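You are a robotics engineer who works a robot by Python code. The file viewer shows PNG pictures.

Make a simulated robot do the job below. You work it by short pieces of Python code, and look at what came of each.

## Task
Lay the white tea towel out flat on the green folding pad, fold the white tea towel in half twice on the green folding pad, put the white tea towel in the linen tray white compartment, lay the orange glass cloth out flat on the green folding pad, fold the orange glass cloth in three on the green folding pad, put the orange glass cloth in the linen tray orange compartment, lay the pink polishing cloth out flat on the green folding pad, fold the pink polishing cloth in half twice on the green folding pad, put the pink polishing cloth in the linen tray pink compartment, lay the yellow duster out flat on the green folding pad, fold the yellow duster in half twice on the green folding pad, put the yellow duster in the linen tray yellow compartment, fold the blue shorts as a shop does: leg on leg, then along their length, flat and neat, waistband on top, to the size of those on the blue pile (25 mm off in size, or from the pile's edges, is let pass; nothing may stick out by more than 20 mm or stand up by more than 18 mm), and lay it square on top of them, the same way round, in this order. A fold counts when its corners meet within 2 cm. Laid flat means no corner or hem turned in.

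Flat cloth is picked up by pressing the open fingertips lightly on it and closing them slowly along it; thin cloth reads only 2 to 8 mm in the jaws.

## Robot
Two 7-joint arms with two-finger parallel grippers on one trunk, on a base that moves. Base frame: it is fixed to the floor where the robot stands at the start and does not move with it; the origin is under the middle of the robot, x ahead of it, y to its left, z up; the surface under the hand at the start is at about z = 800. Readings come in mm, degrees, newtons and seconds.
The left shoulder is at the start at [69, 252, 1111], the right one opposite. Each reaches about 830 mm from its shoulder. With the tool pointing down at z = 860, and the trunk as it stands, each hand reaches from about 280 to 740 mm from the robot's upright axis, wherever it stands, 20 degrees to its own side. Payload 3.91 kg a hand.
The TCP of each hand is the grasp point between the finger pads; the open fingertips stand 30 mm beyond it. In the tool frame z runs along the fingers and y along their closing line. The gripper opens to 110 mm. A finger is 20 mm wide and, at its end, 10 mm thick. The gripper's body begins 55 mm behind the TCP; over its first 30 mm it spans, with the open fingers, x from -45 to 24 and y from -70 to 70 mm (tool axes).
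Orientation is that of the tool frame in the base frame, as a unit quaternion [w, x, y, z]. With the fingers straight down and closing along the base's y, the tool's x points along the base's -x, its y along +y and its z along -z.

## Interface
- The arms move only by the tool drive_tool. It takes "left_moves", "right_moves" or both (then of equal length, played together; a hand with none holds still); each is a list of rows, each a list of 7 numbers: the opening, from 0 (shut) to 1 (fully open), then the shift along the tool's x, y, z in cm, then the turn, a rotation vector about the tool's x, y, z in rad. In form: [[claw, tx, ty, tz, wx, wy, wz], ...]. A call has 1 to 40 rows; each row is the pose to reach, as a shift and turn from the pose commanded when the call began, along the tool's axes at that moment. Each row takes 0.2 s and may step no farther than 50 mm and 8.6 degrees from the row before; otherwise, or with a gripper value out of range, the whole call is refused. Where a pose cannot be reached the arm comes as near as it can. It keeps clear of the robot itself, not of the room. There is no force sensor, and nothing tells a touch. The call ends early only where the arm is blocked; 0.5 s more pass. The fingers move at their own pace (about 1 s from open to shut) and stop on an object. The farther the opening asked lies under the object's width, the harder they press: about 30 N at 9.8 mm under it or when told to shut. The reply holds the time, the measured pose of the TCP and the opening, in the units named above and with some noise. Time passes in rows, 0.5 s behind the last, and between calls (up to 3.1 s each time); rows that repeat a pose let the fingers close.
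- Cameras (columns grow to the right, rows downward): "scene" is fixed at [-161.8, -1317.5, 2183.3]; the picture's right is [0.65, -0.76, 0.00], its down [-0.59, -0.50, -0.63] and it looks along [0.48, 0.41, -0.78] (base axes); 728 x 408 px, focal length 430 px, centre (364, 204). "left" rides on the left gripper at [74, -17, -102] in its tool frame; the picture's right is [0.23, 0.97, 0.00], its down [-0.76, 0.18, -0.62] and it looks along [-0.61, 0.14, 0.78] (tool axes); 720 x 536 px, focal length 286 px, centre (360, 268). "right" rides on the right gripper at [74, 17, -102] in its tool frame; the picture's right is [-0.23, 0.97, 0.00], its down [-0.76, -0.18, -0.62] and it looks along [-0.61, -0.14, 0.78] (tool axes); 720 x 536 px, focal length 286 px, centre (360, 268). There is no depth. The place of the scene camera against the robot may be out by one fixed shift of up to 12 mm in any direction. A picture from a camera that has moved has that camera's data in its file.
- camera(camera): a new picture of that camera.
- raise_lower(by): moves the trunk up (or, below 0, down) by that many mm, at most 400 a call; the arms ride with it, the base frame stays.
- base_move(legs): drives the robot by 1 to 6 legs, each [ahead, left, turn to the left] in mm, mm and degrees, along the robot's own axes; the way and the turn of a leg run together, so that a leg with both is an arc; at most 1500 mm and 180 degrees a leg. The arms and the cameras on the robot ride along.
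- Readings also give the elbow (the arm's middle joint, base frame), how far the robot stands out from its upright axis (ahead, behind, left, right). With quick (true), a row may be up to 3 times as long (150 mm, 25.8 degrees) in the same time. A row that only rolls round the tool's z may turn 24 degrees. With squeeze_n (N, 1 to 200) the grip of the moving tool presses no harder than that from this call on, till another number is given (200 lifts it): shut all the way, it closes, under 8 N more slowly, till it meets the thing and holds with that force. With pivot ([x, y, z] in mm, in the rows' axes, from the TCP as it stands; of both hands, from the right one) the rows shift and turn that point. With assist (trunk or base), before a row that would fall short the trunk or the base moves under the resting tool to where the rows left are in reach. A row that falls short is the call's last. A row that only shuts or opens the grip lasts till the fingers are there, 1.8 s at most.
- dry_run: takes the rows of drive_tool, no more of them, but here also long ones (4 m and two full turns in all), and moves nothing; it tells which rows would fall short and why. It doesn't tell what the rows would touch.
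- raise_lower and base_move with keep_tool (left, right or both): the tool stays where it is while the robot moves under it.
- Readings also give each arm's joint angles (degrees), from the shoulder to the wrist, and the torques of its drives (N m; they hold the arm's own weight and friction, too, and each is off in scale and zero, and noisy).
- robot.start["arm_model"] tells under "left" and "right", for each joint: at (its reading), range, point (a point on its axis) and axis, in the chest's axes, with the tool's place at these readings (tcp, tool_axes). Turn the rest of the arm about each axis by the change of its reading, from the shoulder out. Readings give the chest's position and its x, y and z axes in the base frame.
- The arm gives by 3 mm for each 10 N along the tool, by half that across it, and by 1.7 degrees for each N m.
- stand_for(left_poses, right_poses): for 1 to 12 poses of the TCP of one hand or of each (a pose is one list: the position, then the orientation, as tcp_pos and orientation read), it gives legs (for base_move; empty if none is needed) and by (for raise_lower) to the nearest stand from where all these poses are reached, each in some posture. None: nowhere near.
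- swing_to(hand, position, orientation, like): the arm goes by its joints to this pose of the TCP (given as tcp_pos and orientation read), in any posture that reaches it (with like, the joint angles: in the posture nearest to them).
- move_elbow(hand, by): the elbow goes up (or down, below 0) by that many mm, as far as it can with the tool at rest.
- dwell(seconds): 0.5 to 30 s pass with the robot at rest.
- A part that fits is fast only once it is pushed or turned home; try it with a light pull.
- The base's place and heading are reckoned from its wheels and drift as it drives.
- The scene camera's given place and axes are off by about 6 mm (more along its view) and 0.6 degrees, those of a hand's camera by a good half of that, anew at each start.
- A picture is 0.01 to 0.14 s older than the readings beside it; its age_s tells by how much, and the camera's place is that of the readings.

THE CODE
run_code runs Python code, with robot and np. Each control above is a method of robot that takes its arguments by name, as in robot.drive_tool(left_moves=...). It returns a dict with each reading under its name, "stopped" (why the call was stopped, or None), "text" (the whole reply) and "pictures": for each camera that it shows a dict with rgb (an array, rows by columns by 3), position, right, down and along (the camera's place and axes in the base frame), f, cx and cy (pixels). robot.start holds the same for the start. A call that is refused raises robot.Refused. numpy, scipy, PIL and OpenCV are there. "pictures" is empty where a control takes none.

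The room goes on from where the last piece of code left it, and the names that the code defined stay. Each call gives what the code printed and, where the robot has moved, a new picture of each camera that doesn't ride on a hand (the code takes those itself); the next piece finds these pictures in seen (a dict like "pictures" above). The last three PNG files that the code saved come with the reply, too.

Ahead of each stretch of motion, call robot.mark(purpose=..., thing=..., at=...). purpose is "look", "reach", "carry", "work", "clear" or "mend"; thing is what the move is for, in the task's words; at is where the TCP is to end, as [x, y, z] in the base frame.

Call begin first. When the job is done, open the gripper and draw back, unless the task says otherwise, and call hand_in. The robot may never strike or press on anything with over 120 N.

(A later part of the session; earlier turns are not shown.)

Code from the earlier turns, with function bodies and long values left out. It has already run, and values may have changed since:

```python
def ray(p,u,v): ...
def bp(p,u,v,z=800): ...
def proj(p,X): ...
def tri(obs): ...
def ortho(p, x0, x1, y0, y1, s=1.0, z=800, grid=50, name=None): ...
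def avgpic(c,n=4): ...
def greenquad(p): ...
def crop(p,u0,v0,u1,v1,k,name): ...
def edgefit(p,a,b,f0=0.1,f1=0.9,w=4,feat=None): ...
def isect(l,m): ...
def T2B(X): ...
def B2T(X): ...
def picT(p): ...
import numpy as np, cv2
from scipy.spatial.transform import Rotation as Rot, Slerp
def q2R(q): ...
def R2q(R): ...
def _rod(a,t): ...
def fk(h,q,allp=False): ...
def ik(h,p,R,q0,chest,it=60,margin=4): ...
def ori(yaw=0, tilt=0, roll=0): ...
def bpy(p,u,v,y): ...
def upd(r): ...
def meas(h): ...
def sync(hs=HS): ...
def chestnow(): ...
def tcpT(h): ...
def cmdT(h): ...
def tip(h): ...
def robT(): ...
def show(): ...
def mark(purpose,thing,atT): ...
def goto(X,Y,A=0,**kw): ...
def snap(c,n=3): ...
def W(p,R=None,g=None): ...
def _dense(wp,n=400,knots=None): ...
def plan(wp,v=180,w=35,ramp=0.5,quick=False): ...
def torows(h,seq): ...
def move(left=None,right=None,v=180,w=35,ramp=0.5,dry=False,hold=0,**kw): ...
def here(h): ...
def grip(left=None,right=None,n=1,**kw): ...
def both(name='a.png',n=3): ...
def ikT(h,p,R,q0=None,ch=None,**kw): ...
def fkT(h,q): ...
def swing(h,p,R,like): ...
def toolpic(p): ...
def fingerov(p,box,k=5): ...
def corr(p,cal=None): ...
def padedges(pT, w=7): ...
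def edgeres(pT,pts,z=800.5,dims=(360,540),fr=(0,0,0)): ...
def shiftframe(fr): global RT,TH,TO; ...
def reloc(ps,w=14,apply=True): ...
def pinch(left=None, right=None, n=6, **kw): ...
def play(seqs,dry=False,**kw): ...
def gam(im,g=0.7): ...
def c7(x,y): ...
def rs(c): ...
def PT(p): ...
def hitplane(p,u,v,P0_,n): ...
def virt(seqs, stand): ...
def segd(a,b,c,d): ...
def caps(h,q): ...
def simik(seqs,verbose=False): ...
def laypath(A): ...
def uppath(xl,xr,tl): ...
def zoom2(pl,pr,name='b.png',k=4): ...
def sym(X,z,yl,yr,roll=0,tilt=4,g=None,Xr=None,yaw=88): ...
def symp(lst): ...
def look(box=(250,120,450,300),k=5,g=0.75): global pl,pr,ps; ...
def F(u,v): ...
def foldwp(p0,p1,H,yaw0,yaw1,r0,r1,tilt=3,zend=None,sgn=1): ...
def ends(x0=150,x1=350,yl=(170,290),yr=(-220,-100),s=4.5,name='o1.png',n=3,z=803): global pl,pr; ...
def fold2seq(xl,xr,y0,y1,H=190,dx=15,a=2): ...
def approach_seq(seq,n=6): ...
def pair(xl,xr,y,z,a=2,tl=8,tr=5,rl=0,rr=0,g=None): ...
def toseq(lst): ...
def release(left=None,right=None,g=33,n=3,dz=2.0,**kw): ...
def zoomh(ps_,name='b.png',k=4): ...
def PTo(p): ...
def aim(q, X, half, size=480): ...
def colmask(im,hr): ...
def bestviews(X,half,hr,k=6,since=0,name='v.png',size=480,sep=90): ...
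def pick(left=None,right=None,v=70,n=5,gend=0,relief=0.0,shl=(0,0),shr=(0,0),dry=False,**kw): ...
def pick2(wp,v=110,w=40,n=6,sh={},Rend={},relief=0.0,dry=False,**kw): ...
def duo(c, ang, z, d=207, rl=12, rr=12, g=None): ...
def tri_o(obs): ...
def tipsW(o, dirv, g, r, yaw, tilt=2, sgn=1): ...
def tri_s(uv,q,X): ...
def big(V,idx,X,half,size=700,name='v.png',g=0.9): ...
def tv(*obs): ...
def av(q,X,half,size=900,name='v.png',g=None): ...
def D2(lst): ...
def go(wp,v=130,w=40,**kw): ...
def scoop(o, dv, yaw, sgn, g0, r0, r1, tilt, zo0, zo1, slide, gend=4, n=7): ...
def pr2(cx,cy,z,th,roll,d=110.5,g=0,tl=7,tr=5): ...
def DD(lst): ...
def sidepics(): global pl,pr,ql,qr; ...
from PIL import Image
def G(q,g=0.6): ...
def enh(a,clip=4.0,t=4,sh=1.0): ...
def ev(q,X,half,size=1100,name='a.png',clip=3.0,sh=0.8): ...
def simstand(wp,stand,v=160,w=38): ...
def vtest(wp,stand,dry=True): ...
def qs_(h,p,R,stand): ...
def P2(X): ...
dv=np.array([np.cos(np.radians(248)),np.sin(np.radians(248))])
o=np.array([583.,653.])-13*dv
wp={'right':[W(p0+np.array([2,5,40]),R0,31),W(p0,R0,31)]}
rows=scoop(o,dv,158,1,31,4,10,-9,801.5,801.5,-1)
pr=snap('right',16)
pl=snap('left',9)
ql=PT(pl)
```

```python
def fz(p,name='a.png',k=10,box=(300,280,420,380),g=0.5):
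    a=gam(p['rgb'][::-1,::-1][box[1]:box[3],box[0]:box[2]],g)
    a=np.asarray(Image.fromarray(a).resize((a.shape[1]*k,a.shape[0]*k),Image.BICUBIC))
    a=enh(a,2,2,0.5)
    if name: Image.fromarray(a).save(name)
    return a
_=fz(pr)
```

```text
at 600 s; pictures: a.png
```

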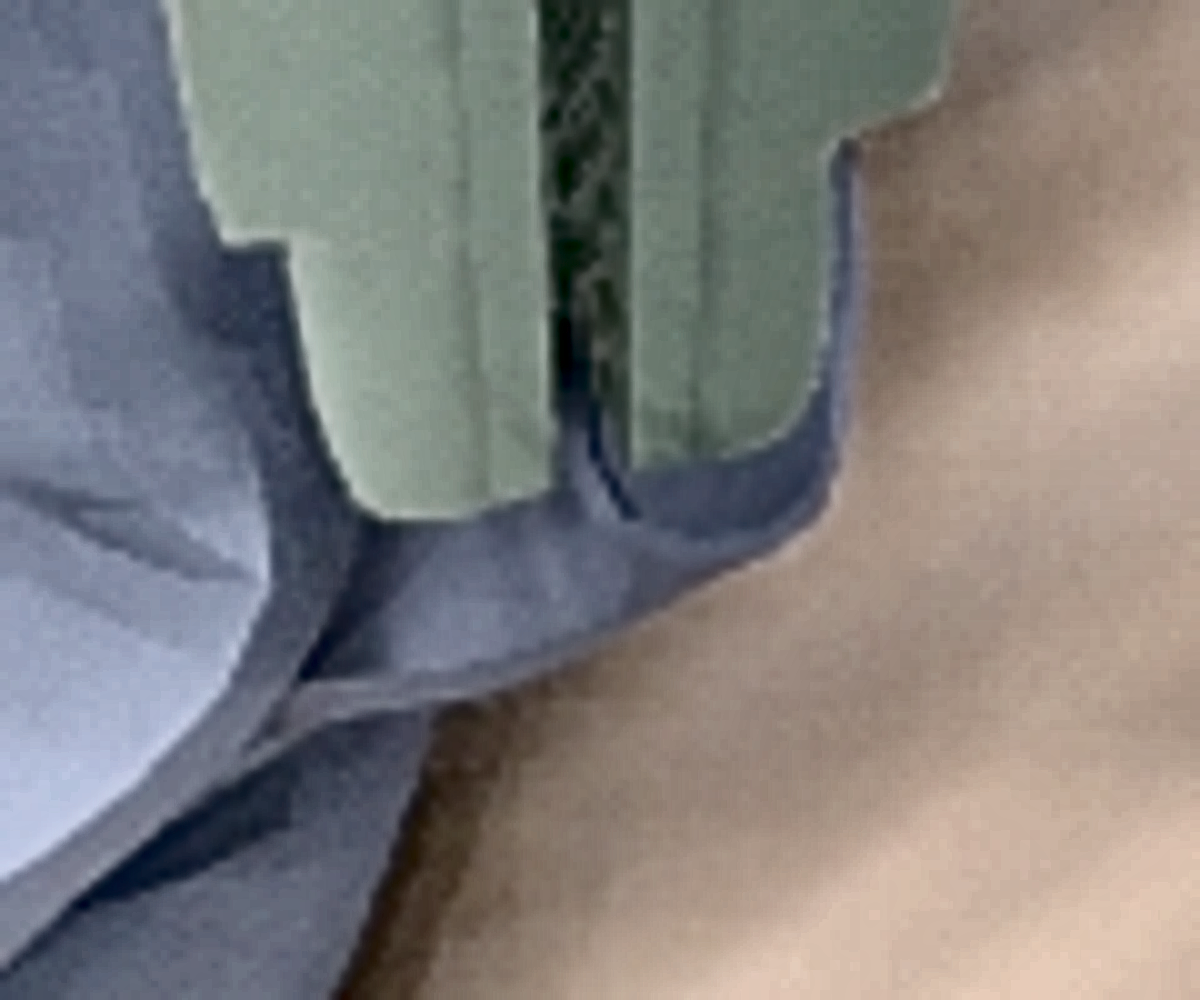

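```python
mark('work','blue shorts',(550,480,990))
go({'left':[W((455,850,965),ori(-100,5,5),60),W((460,840,970),ori(-100,5,8),75)],
    'right':[W((578,570,930),ori(150,-6,2),0),W((555,490,990),ori(135,-3,0),0)]},v=90,w=38)
pl,pr=both()
ql=PT(pl); qr=PT(pr)
V6=ev(ql,(500,720,850),150,1100,'v.png')
_=fz(pr,'b.png')
```

```text
sim [  0.2 137.7]
DRY 13 every row is in reach
left tip [460.9 839.2 969.2] err [ 1.  -0.9 -0.8] ang 0.3 gap 74.5 q [125   3 -85  38  95 -90 -90]
right tip [554.  487.1 987.9] err [-1.1 -3.4 -2.1] ang 1.0 gap 2.1 q [132  41 -94  76  96 -97 -74]
robot [-122.6  490.8   26.6] chest 1118.2 t 603.1 stopped None
at 603 s; pictures: scene, a.png, v.png, b.png
```

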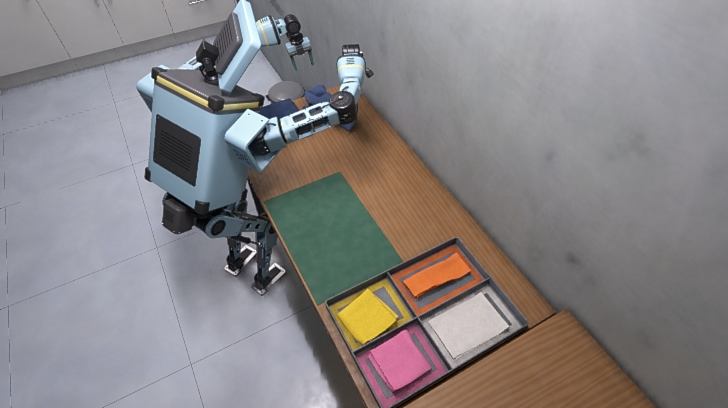

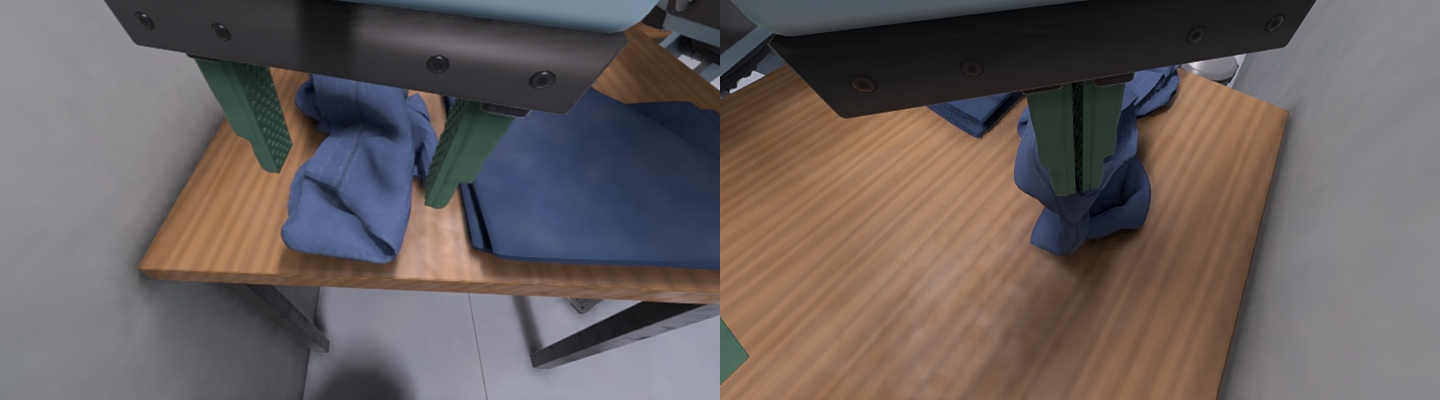

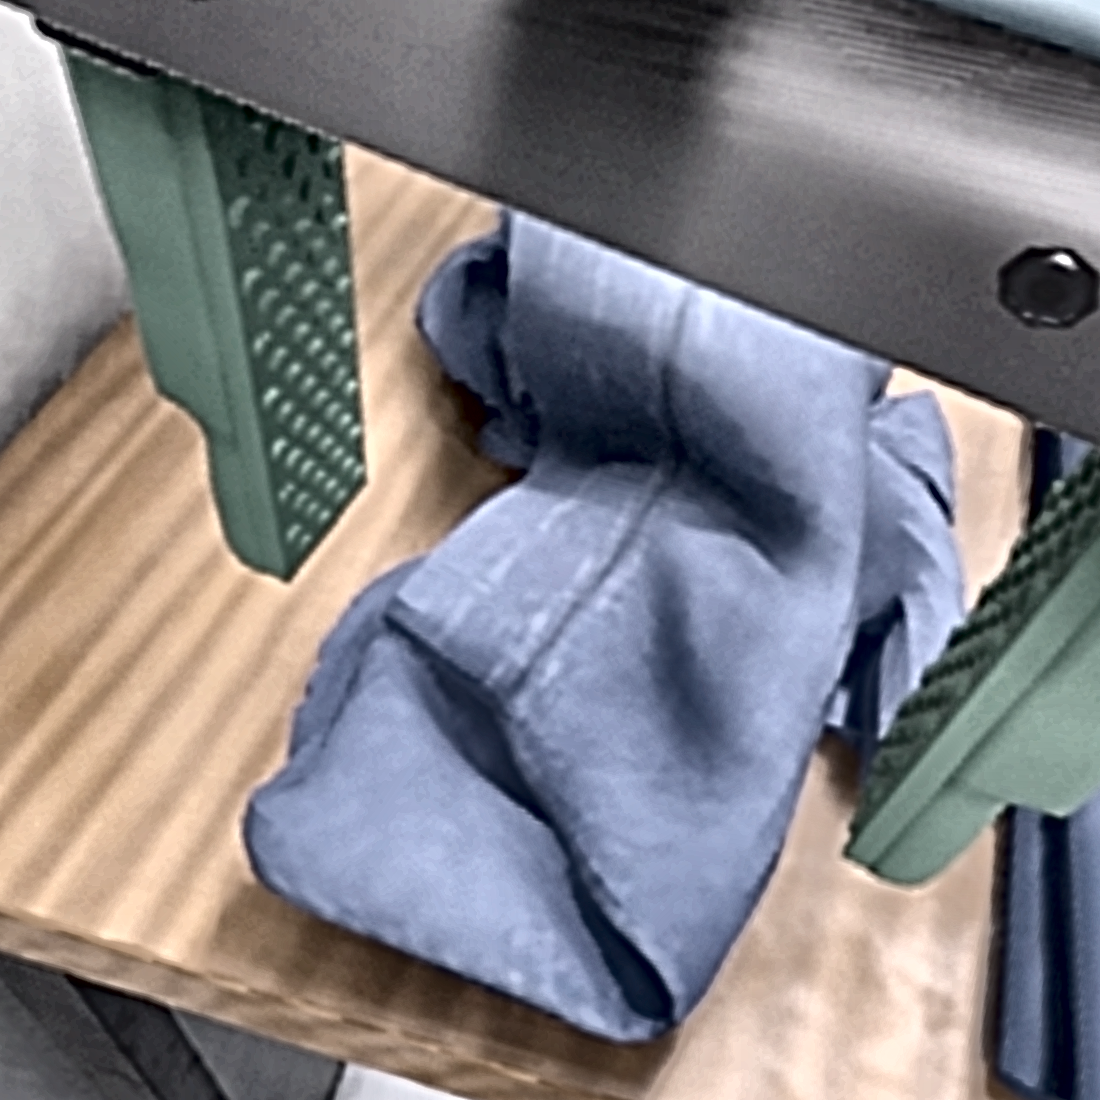

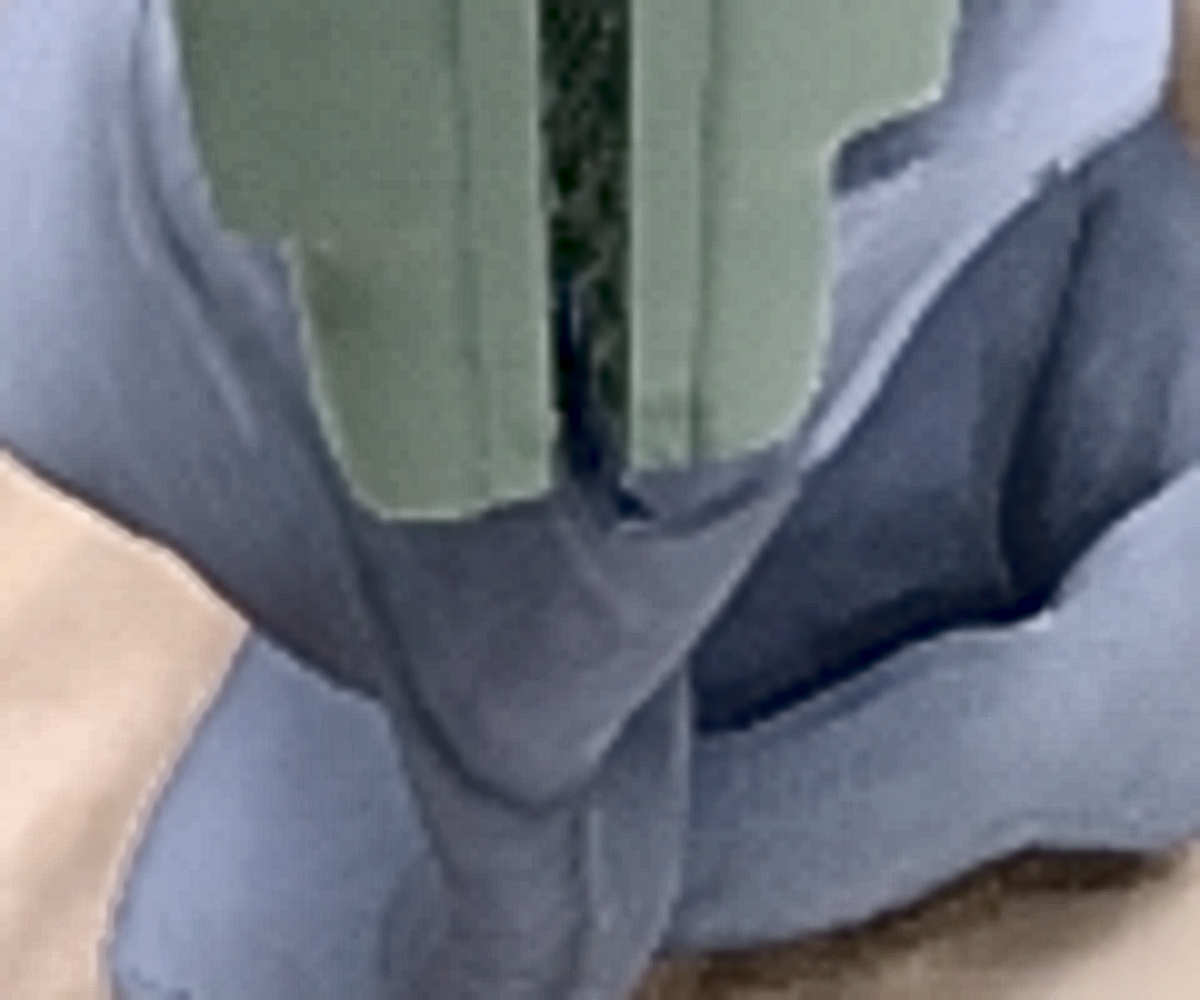

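```python
mark('reach','blue shorts',(522,750,838))
for st in [(-165,545,8),(-160,540,5)]:
    print(st,[np.round(x,0) for x in qs_('left',(524,745,836),ori(-110,8,6),st)],[np.round(x,0) for x in qs_('right',(554,487,988),ori(135,-3,0),st)])
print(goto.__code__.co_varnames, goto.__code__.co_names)
goto(-160,540,6,keep_tool='both')
show()
pl,pr=both()
ql=PT(pl); qr=PT(pr)
V7=ev(ql,(500,720,850),150,1100,'v.png')
```

```text
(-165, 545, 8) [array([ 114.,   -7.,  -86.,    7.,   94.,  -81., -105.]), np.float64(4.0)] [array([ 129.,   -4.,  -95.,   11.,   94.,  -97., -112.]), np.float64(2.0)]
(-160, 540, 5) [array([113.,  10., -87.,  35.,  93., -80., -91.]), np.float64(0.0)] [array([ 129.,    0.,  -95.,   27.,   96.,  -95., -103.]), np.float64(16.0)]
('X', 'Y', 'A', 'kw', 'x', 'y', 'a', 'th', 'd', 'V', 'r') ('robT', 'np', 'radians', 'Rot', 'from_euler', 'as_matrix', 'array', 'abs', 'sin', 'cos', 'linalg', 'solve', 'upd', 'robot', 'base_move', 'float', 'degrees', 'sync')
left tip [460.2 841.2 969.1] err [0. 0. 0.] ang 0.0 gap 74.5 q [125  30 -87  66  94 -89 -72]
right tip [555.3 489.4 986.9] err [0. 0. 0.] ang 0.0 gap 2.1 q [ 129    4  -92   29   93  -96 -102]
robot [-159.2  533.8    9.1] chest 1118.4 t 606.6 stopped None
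at 607 s; pictures: scene, a.png, v.png
```

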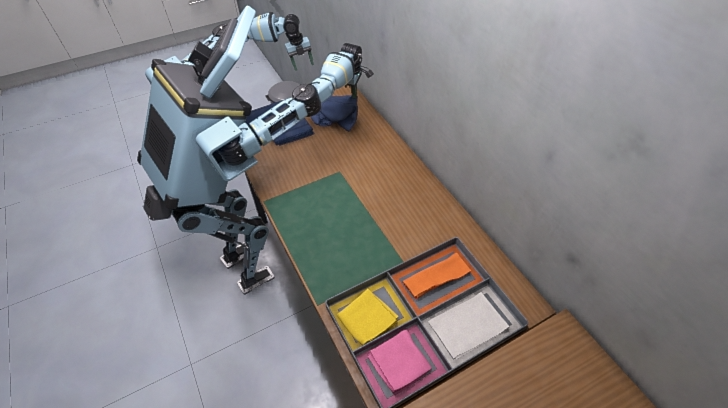

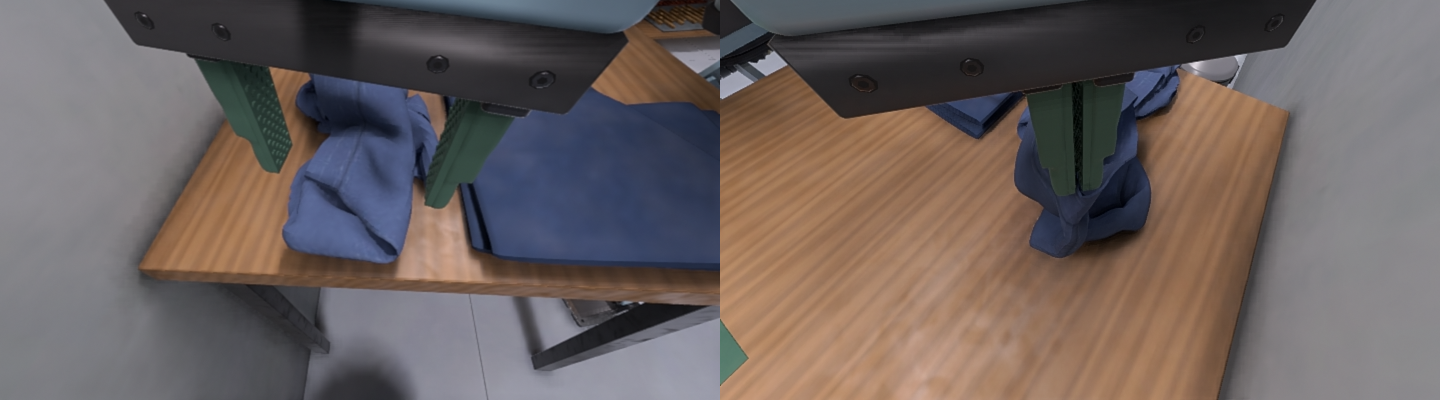

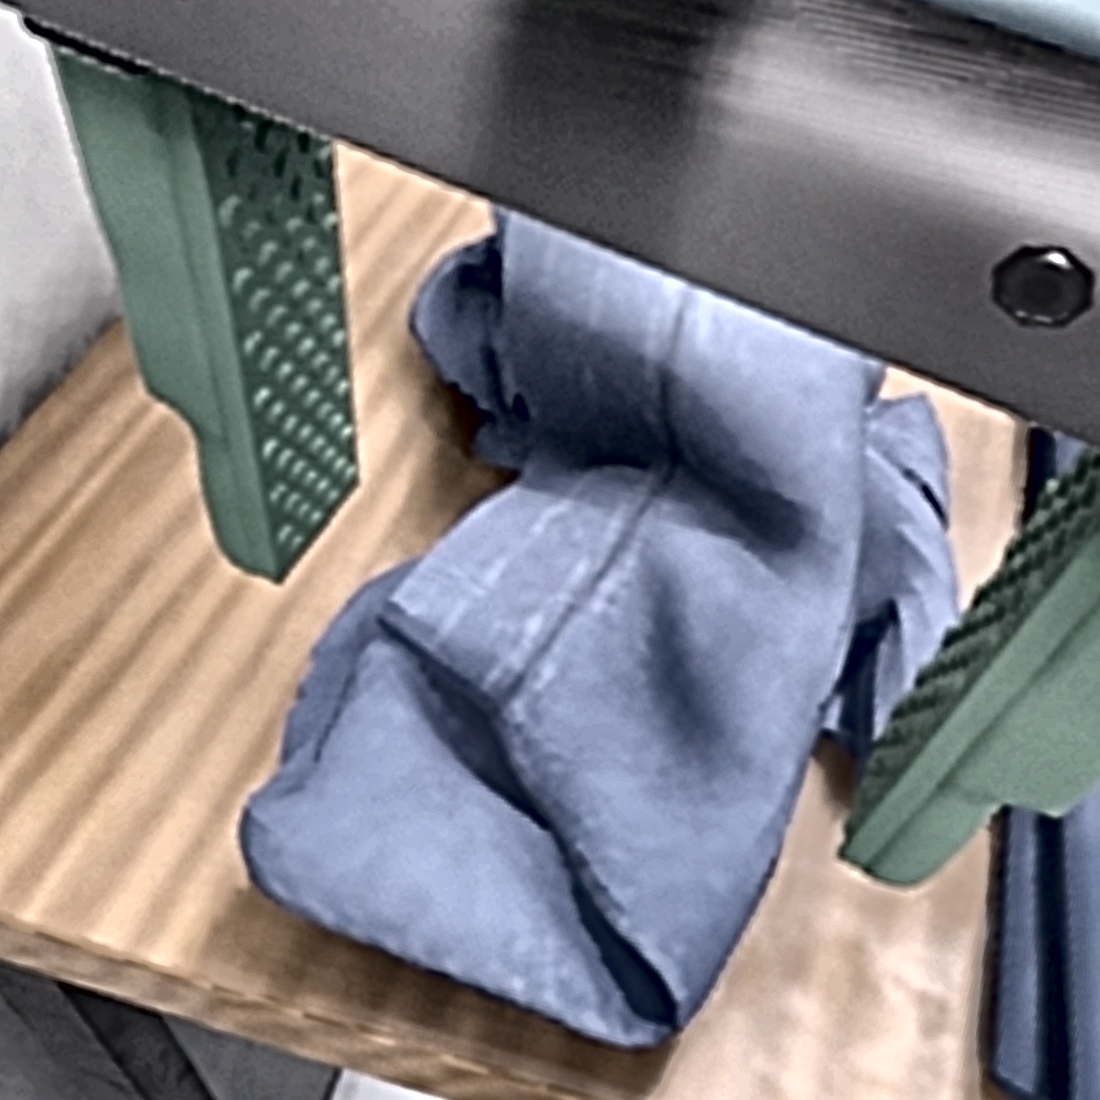

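```python
sync(['left'])
go({'left':[W((500,775,920),ori(-108,10,12),45),W((522,748,885),ori(-110,12,14),40)]},v=110,w=38)
pl=snap('left',9); ql=PT(pl)
V8=ev(ql,(520,745,840),70,1100,'v.png',clip=2,sh=0.5)
print(ql['position'])
```

```text
sim [  0.2 186.7]
DRY 9 every row is in reach
left tip [521.6 748.  884.7] err [-0.5 -0.2 -0.3] ang 0.4 gap 40.6 q [115  14 -82  45  94 -77 -88]
right tip [555.1 489.  987.2] err [-0.3 -0.4  0.3] ang 0.1 gap 2.1 q [ 129    4  -92   29   93  -96 -102]
robot [-159.2  533.8    9.1] chest 1118.4 t 608.8 stopped None
[507.33454905 858.97151434 990.36773311]
at 609 s; pictures: scene, v.png
```

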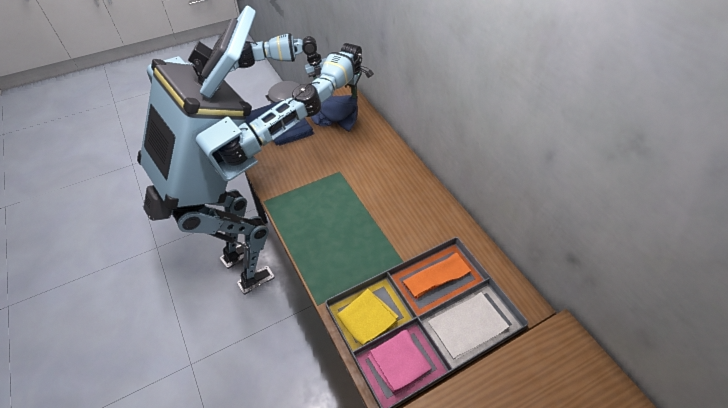

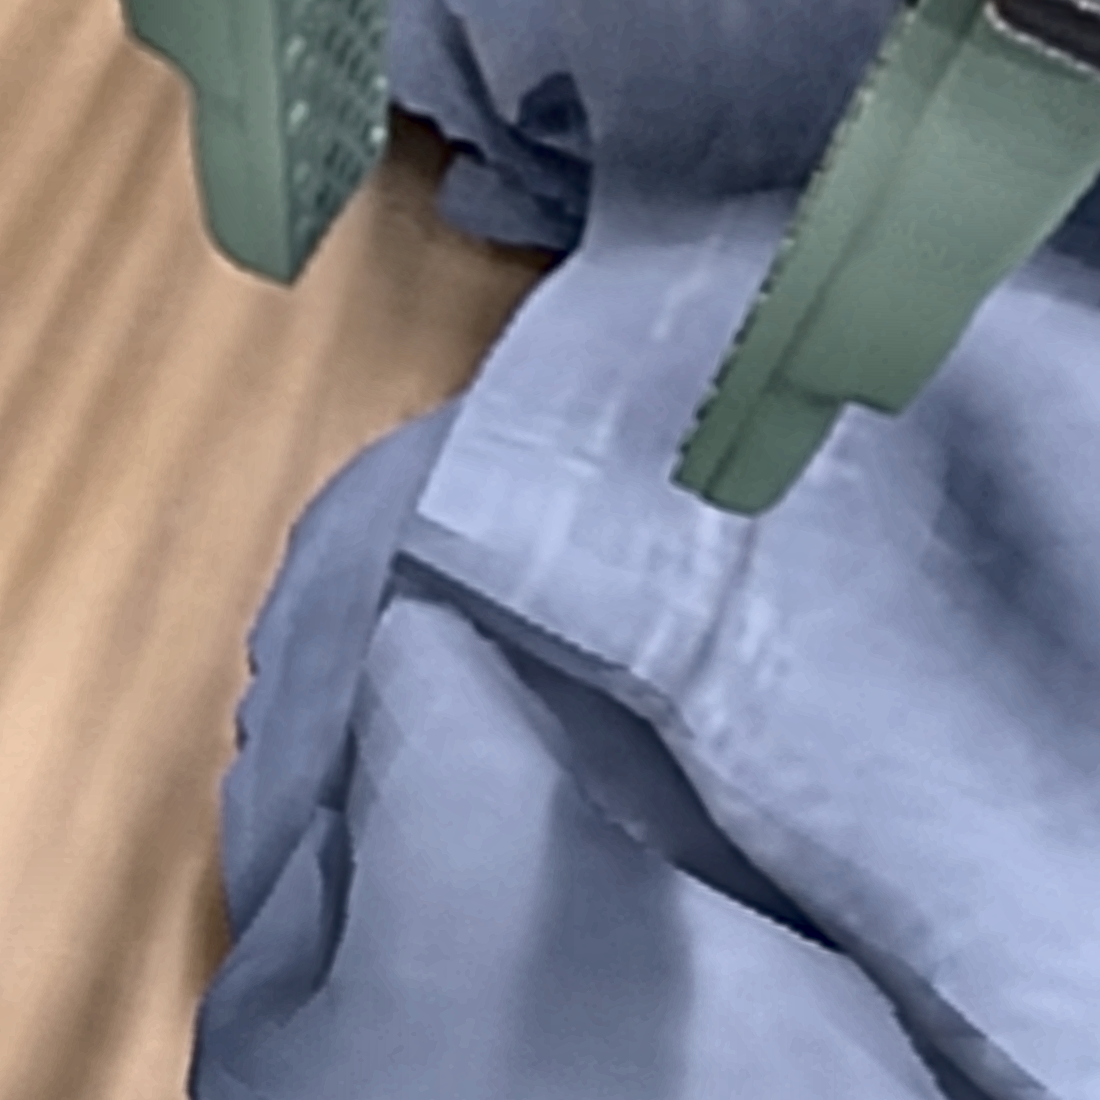

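```python
print('corner top',tri([(V7,390,600),(V8,416,512)]))
print('corner low',tri([(V7,378,619),(V8,395,555)]))
print('seam',tri([(V7,512,697),(V8,686,700)]))
print('edge bend',tri([(V7,522,475),(V8,580,250)]))
print('ridge notch',tri([(V7,243,820),(V8,190,1030)]))
for uv in ((416,512),(462,400),(530,295)): print(bp(V8,*uv,845),bp(V8,*uv,835))
qr=PT(snap('right',9)); V9=ev(qr,(520,745,840),70,1100,'b.png',clip=2,sh=0.5)
```

```text
corner top (array([536.45206571, 746.69607079, 847.30339174]), [array([ 0.1, -0.6]), array([-0. ,  1.3])])
corner low (array([538.76785672, 750.54847268, 843.14819297]), [array([ 0.2, -0.8]), array([-0.1,  1.7])])
seam (array([500.7899695 , 755.51536615, 826.74477364]), [array([-2.1,  4.8]), array([  2.7, -10.4])])
edge bend (array([523.47904491, 670.96189275, 825.89427135]), [array([0.5, 2.4]), array([-1.4, -4.6])])
ridge notch (array([555.78825812, 804.47212056, 820.25277977]), [array([ 2.7, -1.3]), array([-5.4,  4.1])])
[536.95374828 744.68670086 845.        ] [538.9912843  736.82492776 835.        ]
[534.01520797 725.09261869 845.        ] [535.85059869 715.88294797 835.        ]
[527.4072852  703.98015193 845.        ] [528.78810993 693.3181323  835.        ]
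at 609 s; pictures: b.png
```

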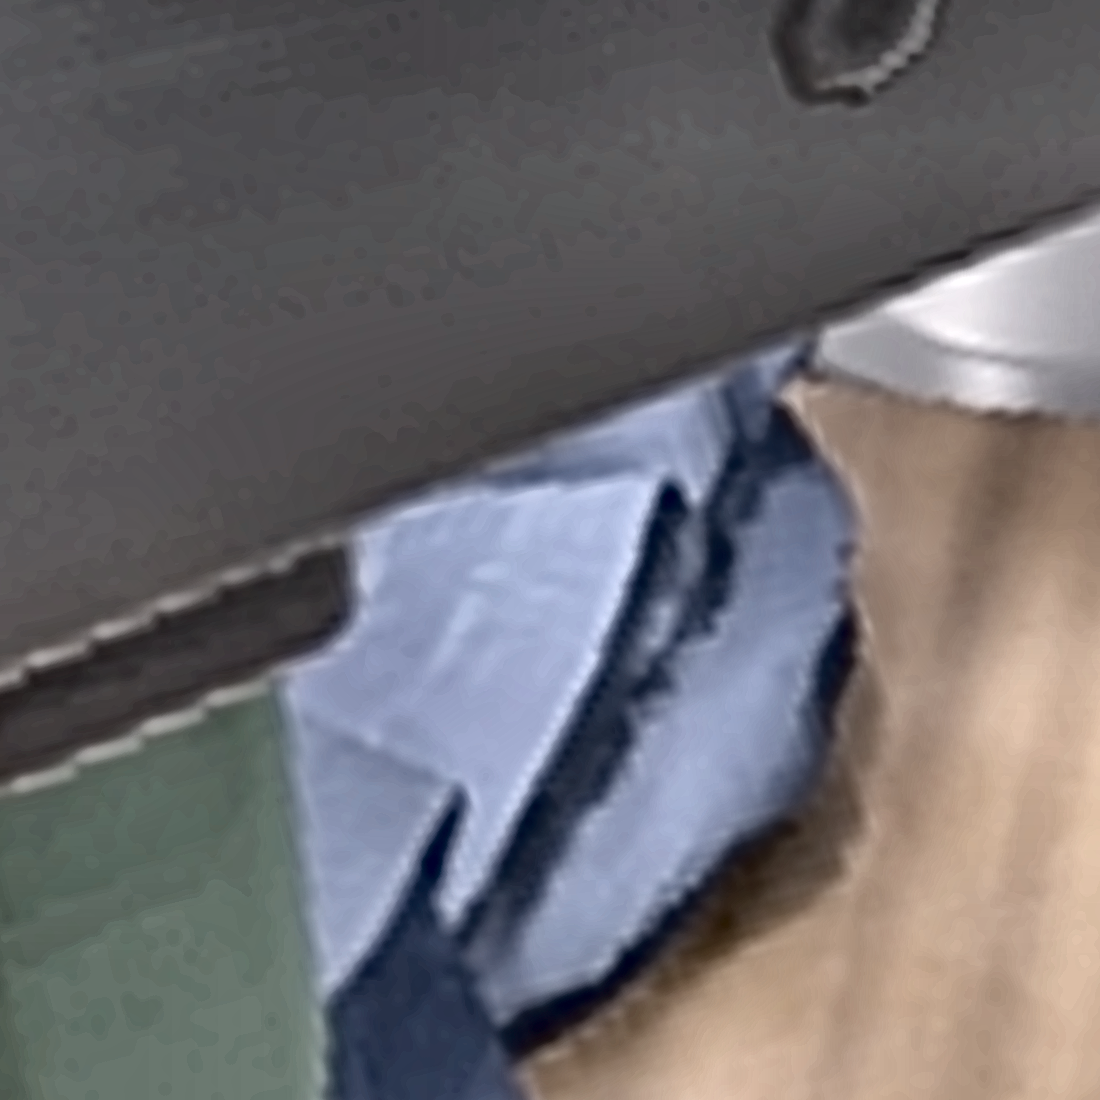

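```python
yaw=-100
dv=-np.array([np.cos(np.radians(yaw+90)),np.sin(np.radians(yaw+90))])
o=np.array([535.7,737.])-13*dv
rows=scoop(o,dv,yaw,-1,34,-11,-10,12,840.5,836,0)
p0,R0,_=rows[0]
wp={'left':[W(p0+np.array([0,2,20]),R0,34),W(p0,R0,34)]}
s=plan(wp,80,38); s['left']=list(s['left'])+rows
print(simik(s)); play(s,dry=True)
for w in rows: print(np.round(w[0],1),np.round(w[1][:,2],2),w[2])
```

```text
(np.float64(0.20007728080546153), np.float64(186.6063846621131))
DRY 15 every row is in reach
[532.1 737.6 837.3] [ 0.15 -0.23 -0.96] 34.0
[530.  738.  837.6] [ 0.15 -0.23 -0.96] 29.714285714285715
[527.9 738.4 837.9] [ 0.15 -0.23 -0.96] 25.42857142857143
[525.9 738.7 838. ] [ 0.15 -0.23 -0.96] 21.142857142857146
[523.8 739.1 837.8] [ 0.15 -0.23 -0.96] 16.857142857142858
[521.7 739.5 837.4] [ 0.14 -0.23 -0.96] 12.57142857142857
[519.6 739.8 836.7] [ 0.14 -0.23 -0.96] 8.285714285714288
[517.6 740.2 835.7] [ 0.14 -0.23 -0.96] 0
[517.6 740.2 835.7] [ 0.14 -0.23 -0.96] 0
at 609 s; pictures: scene
```

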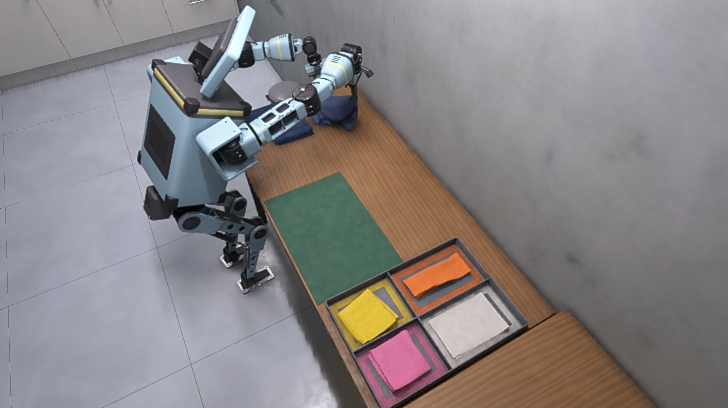

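```python
go(wp,v=80,w=38)
pl=snap('left',9); ql=PT(pl); qr=PT(snap('right',9))
_=fz(pl,'a.png',5,(240,230,480,420))
V9=ev(qr,(520,745,840),70,900,'b.png',clip=2,sh=0.5)
```

```text
sim [  0.2 186.6]
DRY 6 every row is in reach
left tip [532.1 736.6 837. ] err [-0.  -1.1 -0.3] ang 0.2 gap 34.6 q [112   7 -83  35  91 -75 -82]
right tip [555.  489.2 987. ] err [-0.4 -0.2  0.1] ang 0.1 gap 2.1 q [ 129    4  -92   29   93  -96 -102]
robot [-159.2  533.8    9.1] chest 1118.4 t 610.3 stopped None
at 610 s; pictures: scene, a.png, b.png
```

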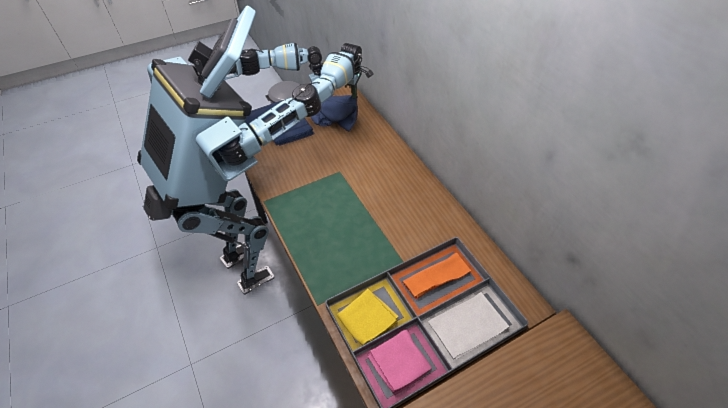

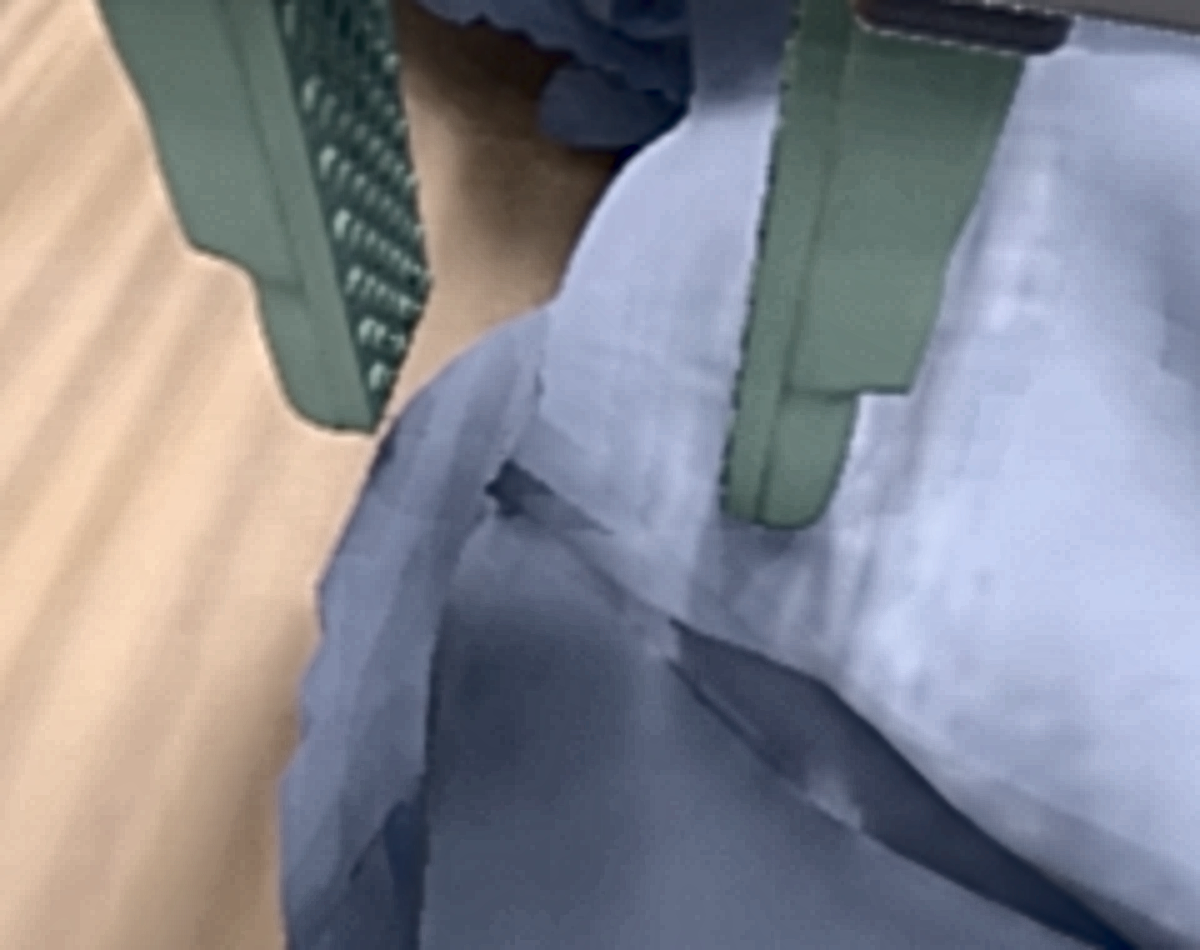

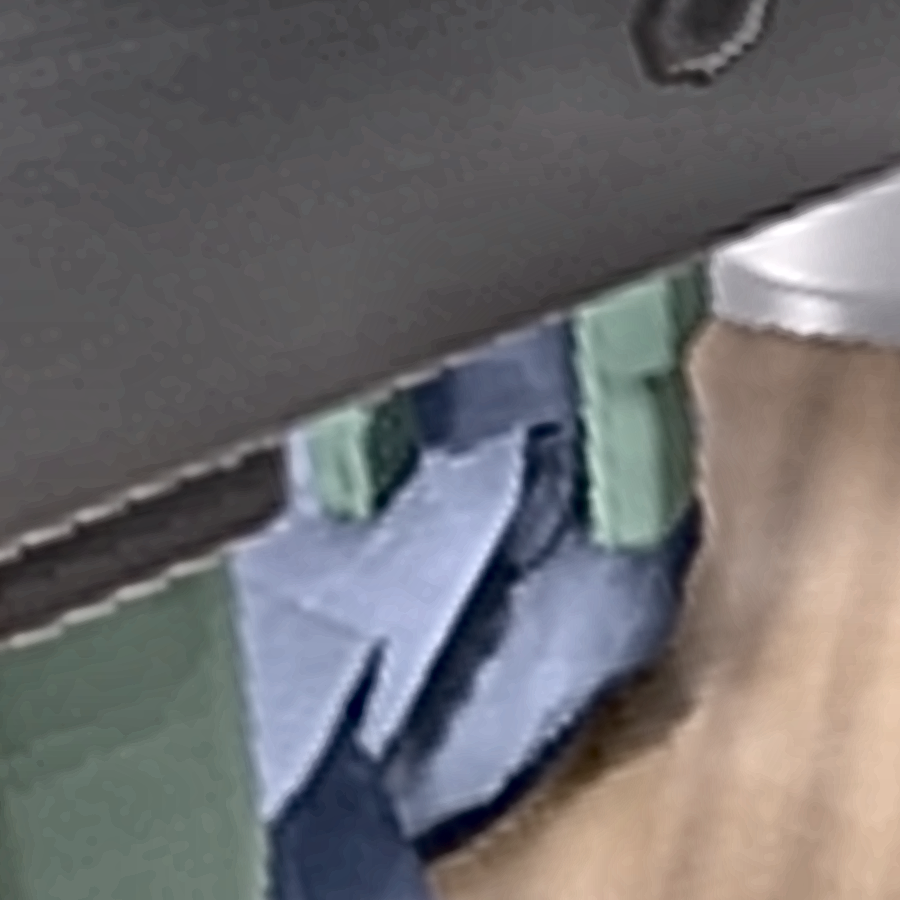

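```python
play({'left':rows[1:]}); show()
mark('carry','blue shorts',(490,760,930))
go({'left':[W((516,741,865),ori(-100,12,10),0),W((495,760,930),ori(-95,10,6),0)]},v=80,w=38)
pl=snap('left',9); ql=PT(pl); pr=snap('right',9); qr=PT(pr)
_=fz(pl,'a.png',5,(240,230,480,420))
Image.fromarray(np.hstack([gam(pl['rgb'][::-1,::-1][136:],0.6),gam(pr['rgb'][::-1,::-1][136:],0.6)])).save('b.png')
```

```text
left tip [516.9 739.3 836.1] err [-0.9 -1.   0.4] ang 0.4 gap 2.4 q [112  12 -87  43  94 -74 -78]
right tip [555. 489. 987.] err [-0.3 -0.3  0.1] ang 0.1 gap 2.1 q [ 129    4  -92   29   93  -96 -102]
robot [-159.2  533.8    9.1] chest 1118.6 t 612.2 stopped None
sim [  0.2 185.5]
DRY 9 every row is in reach
left tip [494.6 759.4 930.1] err [-0.5 -0.5  0.1] ang 0.4 gap 2.4 q [120  16 -84  51  94 -86 -69]
right tip [554.9 489.3 987. ] err [-0.4 -0.1  0.1] ang 0.1 gap 2.1 q [ 129    4  -92   29   93  -96 -102]
robot [-159.2  533.8    9.1] chest 1118.6 t 614.5 stopped None
at 615 s; pictures: scene, a.png, b.png
```

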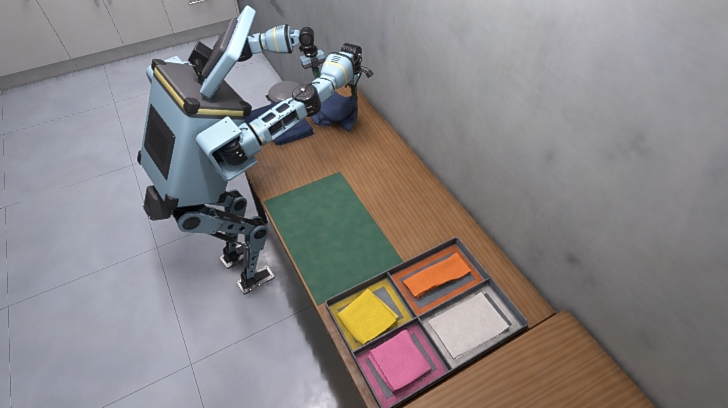

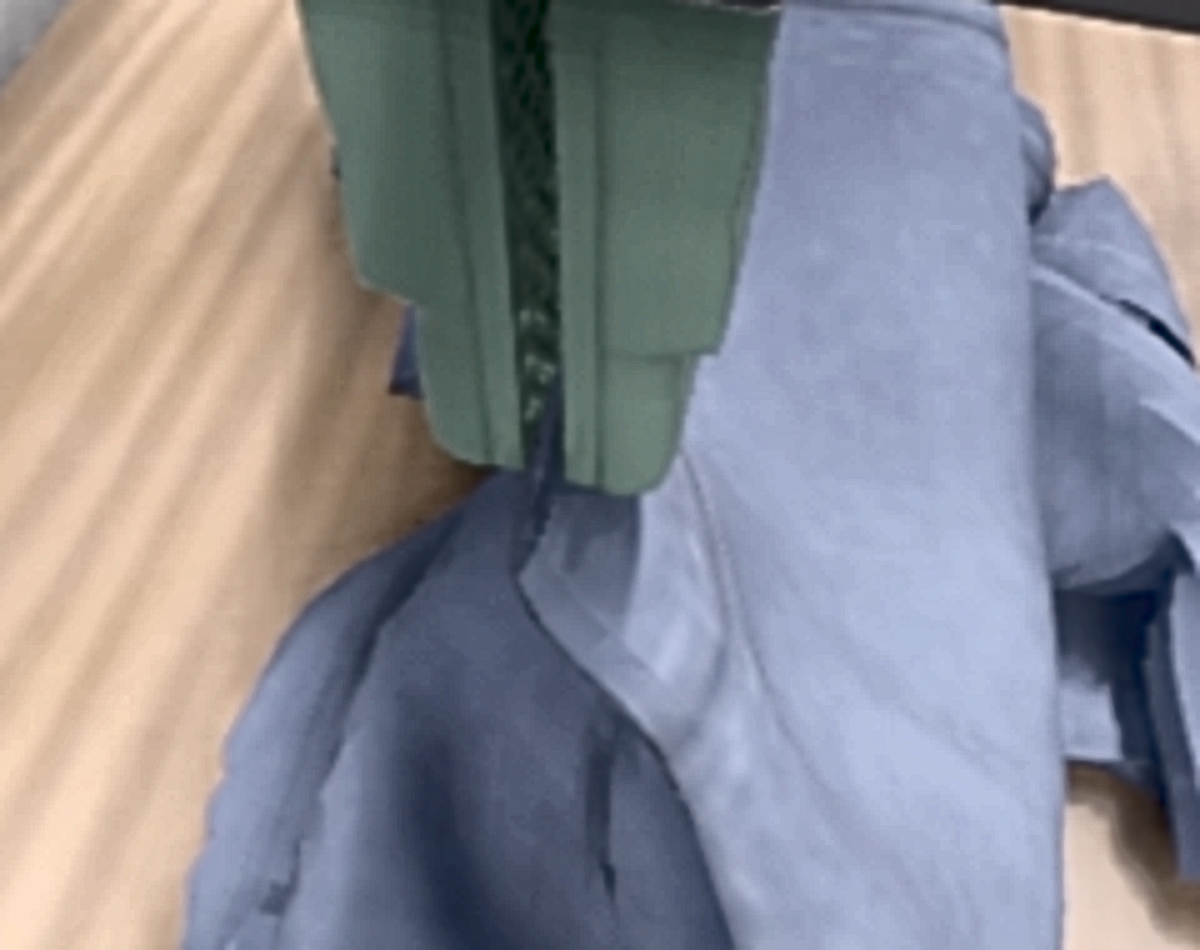

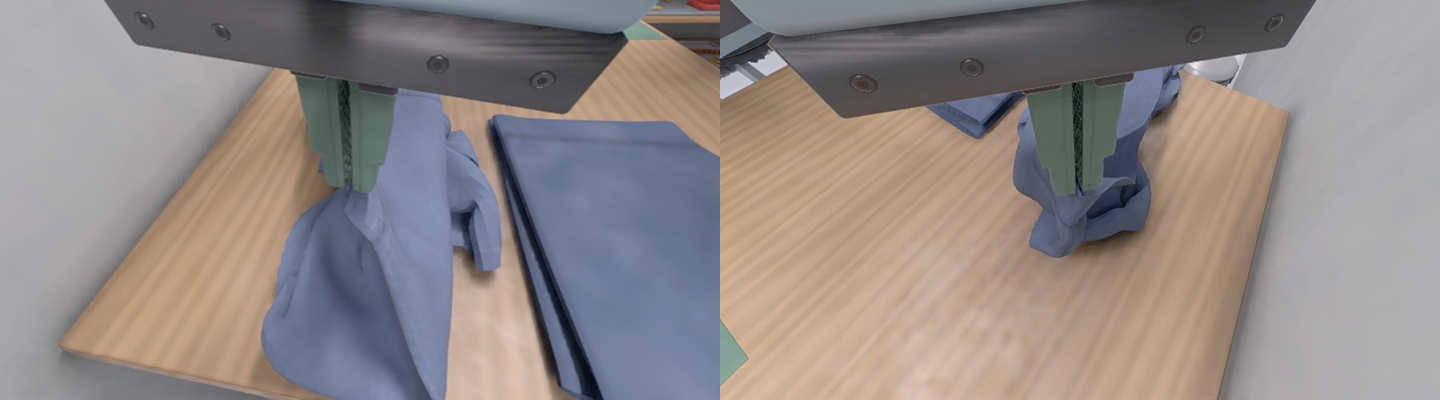

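```python
def lean(fyaw,az,t):
    ax=np.array([np.sin(np.radians(az)),-np.cos(np.radians(az)),0.])
    R=Rot.from_rotvec(ax*np.radians(t)).as_matrix()@ori(fyaw,0,0)
    return R
print(np.round(lean(-90,0,30)[:,2],2), np.round(lean(-90,90,30)[:,2],2))
wp={'left':[W((475,785,1050),lean(-85,0,22),0),W((445,800,1200),lean(-81,0,45),0),W((420,802,1335),lean(-81,0,62),0)],
    'right':[W((525,468,1070),lean(115,10,20),0),W((495,470,1200),lean(101,10,45),0),W((470,472,1335),lean(99,10,62),0)]}
s=plan(wp,130,35)
print(simik(s,verbose=True)); play(s,dry=True)
```

```text
[ 0.5   0.   -0.87] [ 0.    0.5  -0.87]
0 [0, 0] 192 [121.  17. -84.  53.  94. -86. -67.] [129.   6. -92.  32.  93. -96. -99.]
1 [0, 0] 201 [122.  19. -84.  57.  92. -86. -63.] [130.  11. -91.  42.  93. -94. -92.]
2 [0, 0] 214 [124.  22. -85.  63.  91. -85. -58.] [131.  17. -91.  53.  92. -92. -83.]
3 [0, 0] 224 [127.  24. -85.  68.  89. -85. -53.] [133.  21. -90.  61.  91. -91. -75.]
4 [0, 0] 229 [129.  26. -85.  73.  87. -86. -49.] [135.  24. -90.  67.  90. -89. -68.]
5 [0, 0] 230 [132.  27. -85.  76.  85. -86. -45.] [137.  26. -90.  72.  89. -89. -61.]
6 [0, 0] 234 [134.  29. -84.  80.  83. -86. -42.] [138.  28. -89.  77.  87. -87. -55.]
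7 [0, 0] 239 [135.  31. -83.  84.  82. -85. -40.] [140.  30. -89.  81.  85. -86. -50.]
8 [0, 0] 243 [137.  33. -83.  86.  81. -85. -38.] [142.  31. -88.  85.  83. -85. -46.]
9 [0, 0] 246 [139.  35. -82.  89.  80. -84. -36.] [144.  32. -87.  88.  81. -85. -42.]
10 [0, 0] 248 [141.  36. -81.  91.  78. -84. -35.] [145.  33. -87.  90.  79. -85. -38.]
11 [0, 0] 249 [142.  37. -80.  93.  77. -83. -33.] [147.  34. -86.  92.  77. -85. -34.]
12 [0, 0] 249 [144.  38. -79.  94.  76. -83. -33.] [149.  34. -86.  93.  75. -85. -32.]
13 [0, 0] 250 [146.  38. -78.  94.  75. -83. -32.] [151.  34. -85.  94.  74. -85. -31.]
14 [0, 0] 251 [147.  38. -77.  94.  75. -83. -32.] [152.  34. -84.  94.  73. -85. -31.]
15 [0, 0] 252 [149.  38. -76.  94.  74. -83. -33.] [154.  34. -83.  94.  72. -85. -31.]
16 [0, 0] 252 [150.  38. -75.  94.  73. -82. -33.] [156.  33. -83.  93.  71. -85. -30.]
17 [0, 0] 252 [151.  38. -75.  94.  72. -82. -33.] [157.  33. -82.  93.  71. -85. -30.]
18 [0, 0] 252 [152.  38. -75.  94.  72. -82. -33.] [157.  33. -82.  92.  70. -85. -31.]
(np.float64(0.2518586933615491), np.float64(192.4140853052192))
DRY 19 every row is in reach
at 615 s; pictures: scene
```

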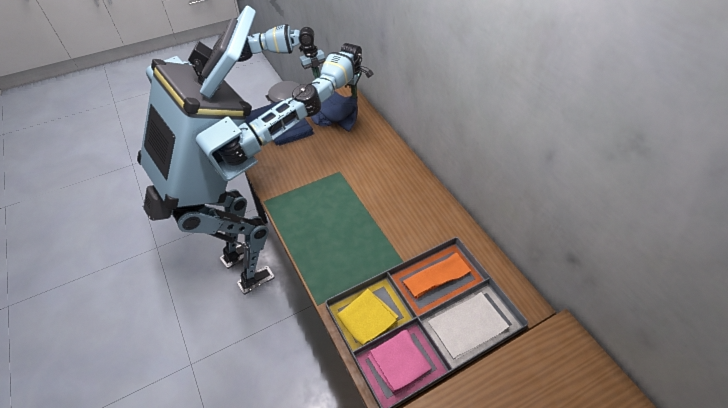

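```python
mark('carry','blue shorts',(445,605,1335))
wp={'left':[W((475,775,1050),lean(-85,0,22),0),W((445,775,1200),lean(-81,0,45),0),W((420,770,1335),lean(-81,0,62),0)],
    'right':[W((525,458,1070),lean(115,10,20),0),W((495,447,1200),lean(101,10,45),0),W((470,440,1335),lean(99,10,62),0)]}
go(wp,v=120,w=35)
pl,pr=both()
_=np.hstack([fz(pl,None,4,(260,230,460,420)),fz(pr,None,4,(260,230,460,420))]); Image.fromarray(_).save('v.png')
s=snap('scene',5); Image.fromarray(gam(s['rgb'],0.6)).crop((230,0,430,170)).resize((1200,1020),Image.BICUBIC).save('b.png')
```

```text
sim [  0.2 192.3]
DRY 20 every row is in reach
left tip [ 420.5  768.7 1333.7] err [ 0.4 -1.2 -1.5] ang 0.4 gap 2.4 q [153  34 -77  94  72 -82 -29]
right tip [ 467.8  440.  1334.9] err [-2.2  0.  -0.1] ang 0.1 gap 1.9 q [154  37 -78  95  69 -87 -34]
robot [-159.2  533.8    9.1] chest 1118.7 t 619.0 stopped None
at 621 s; pictures: scene, a.png, v.png, b.png
```

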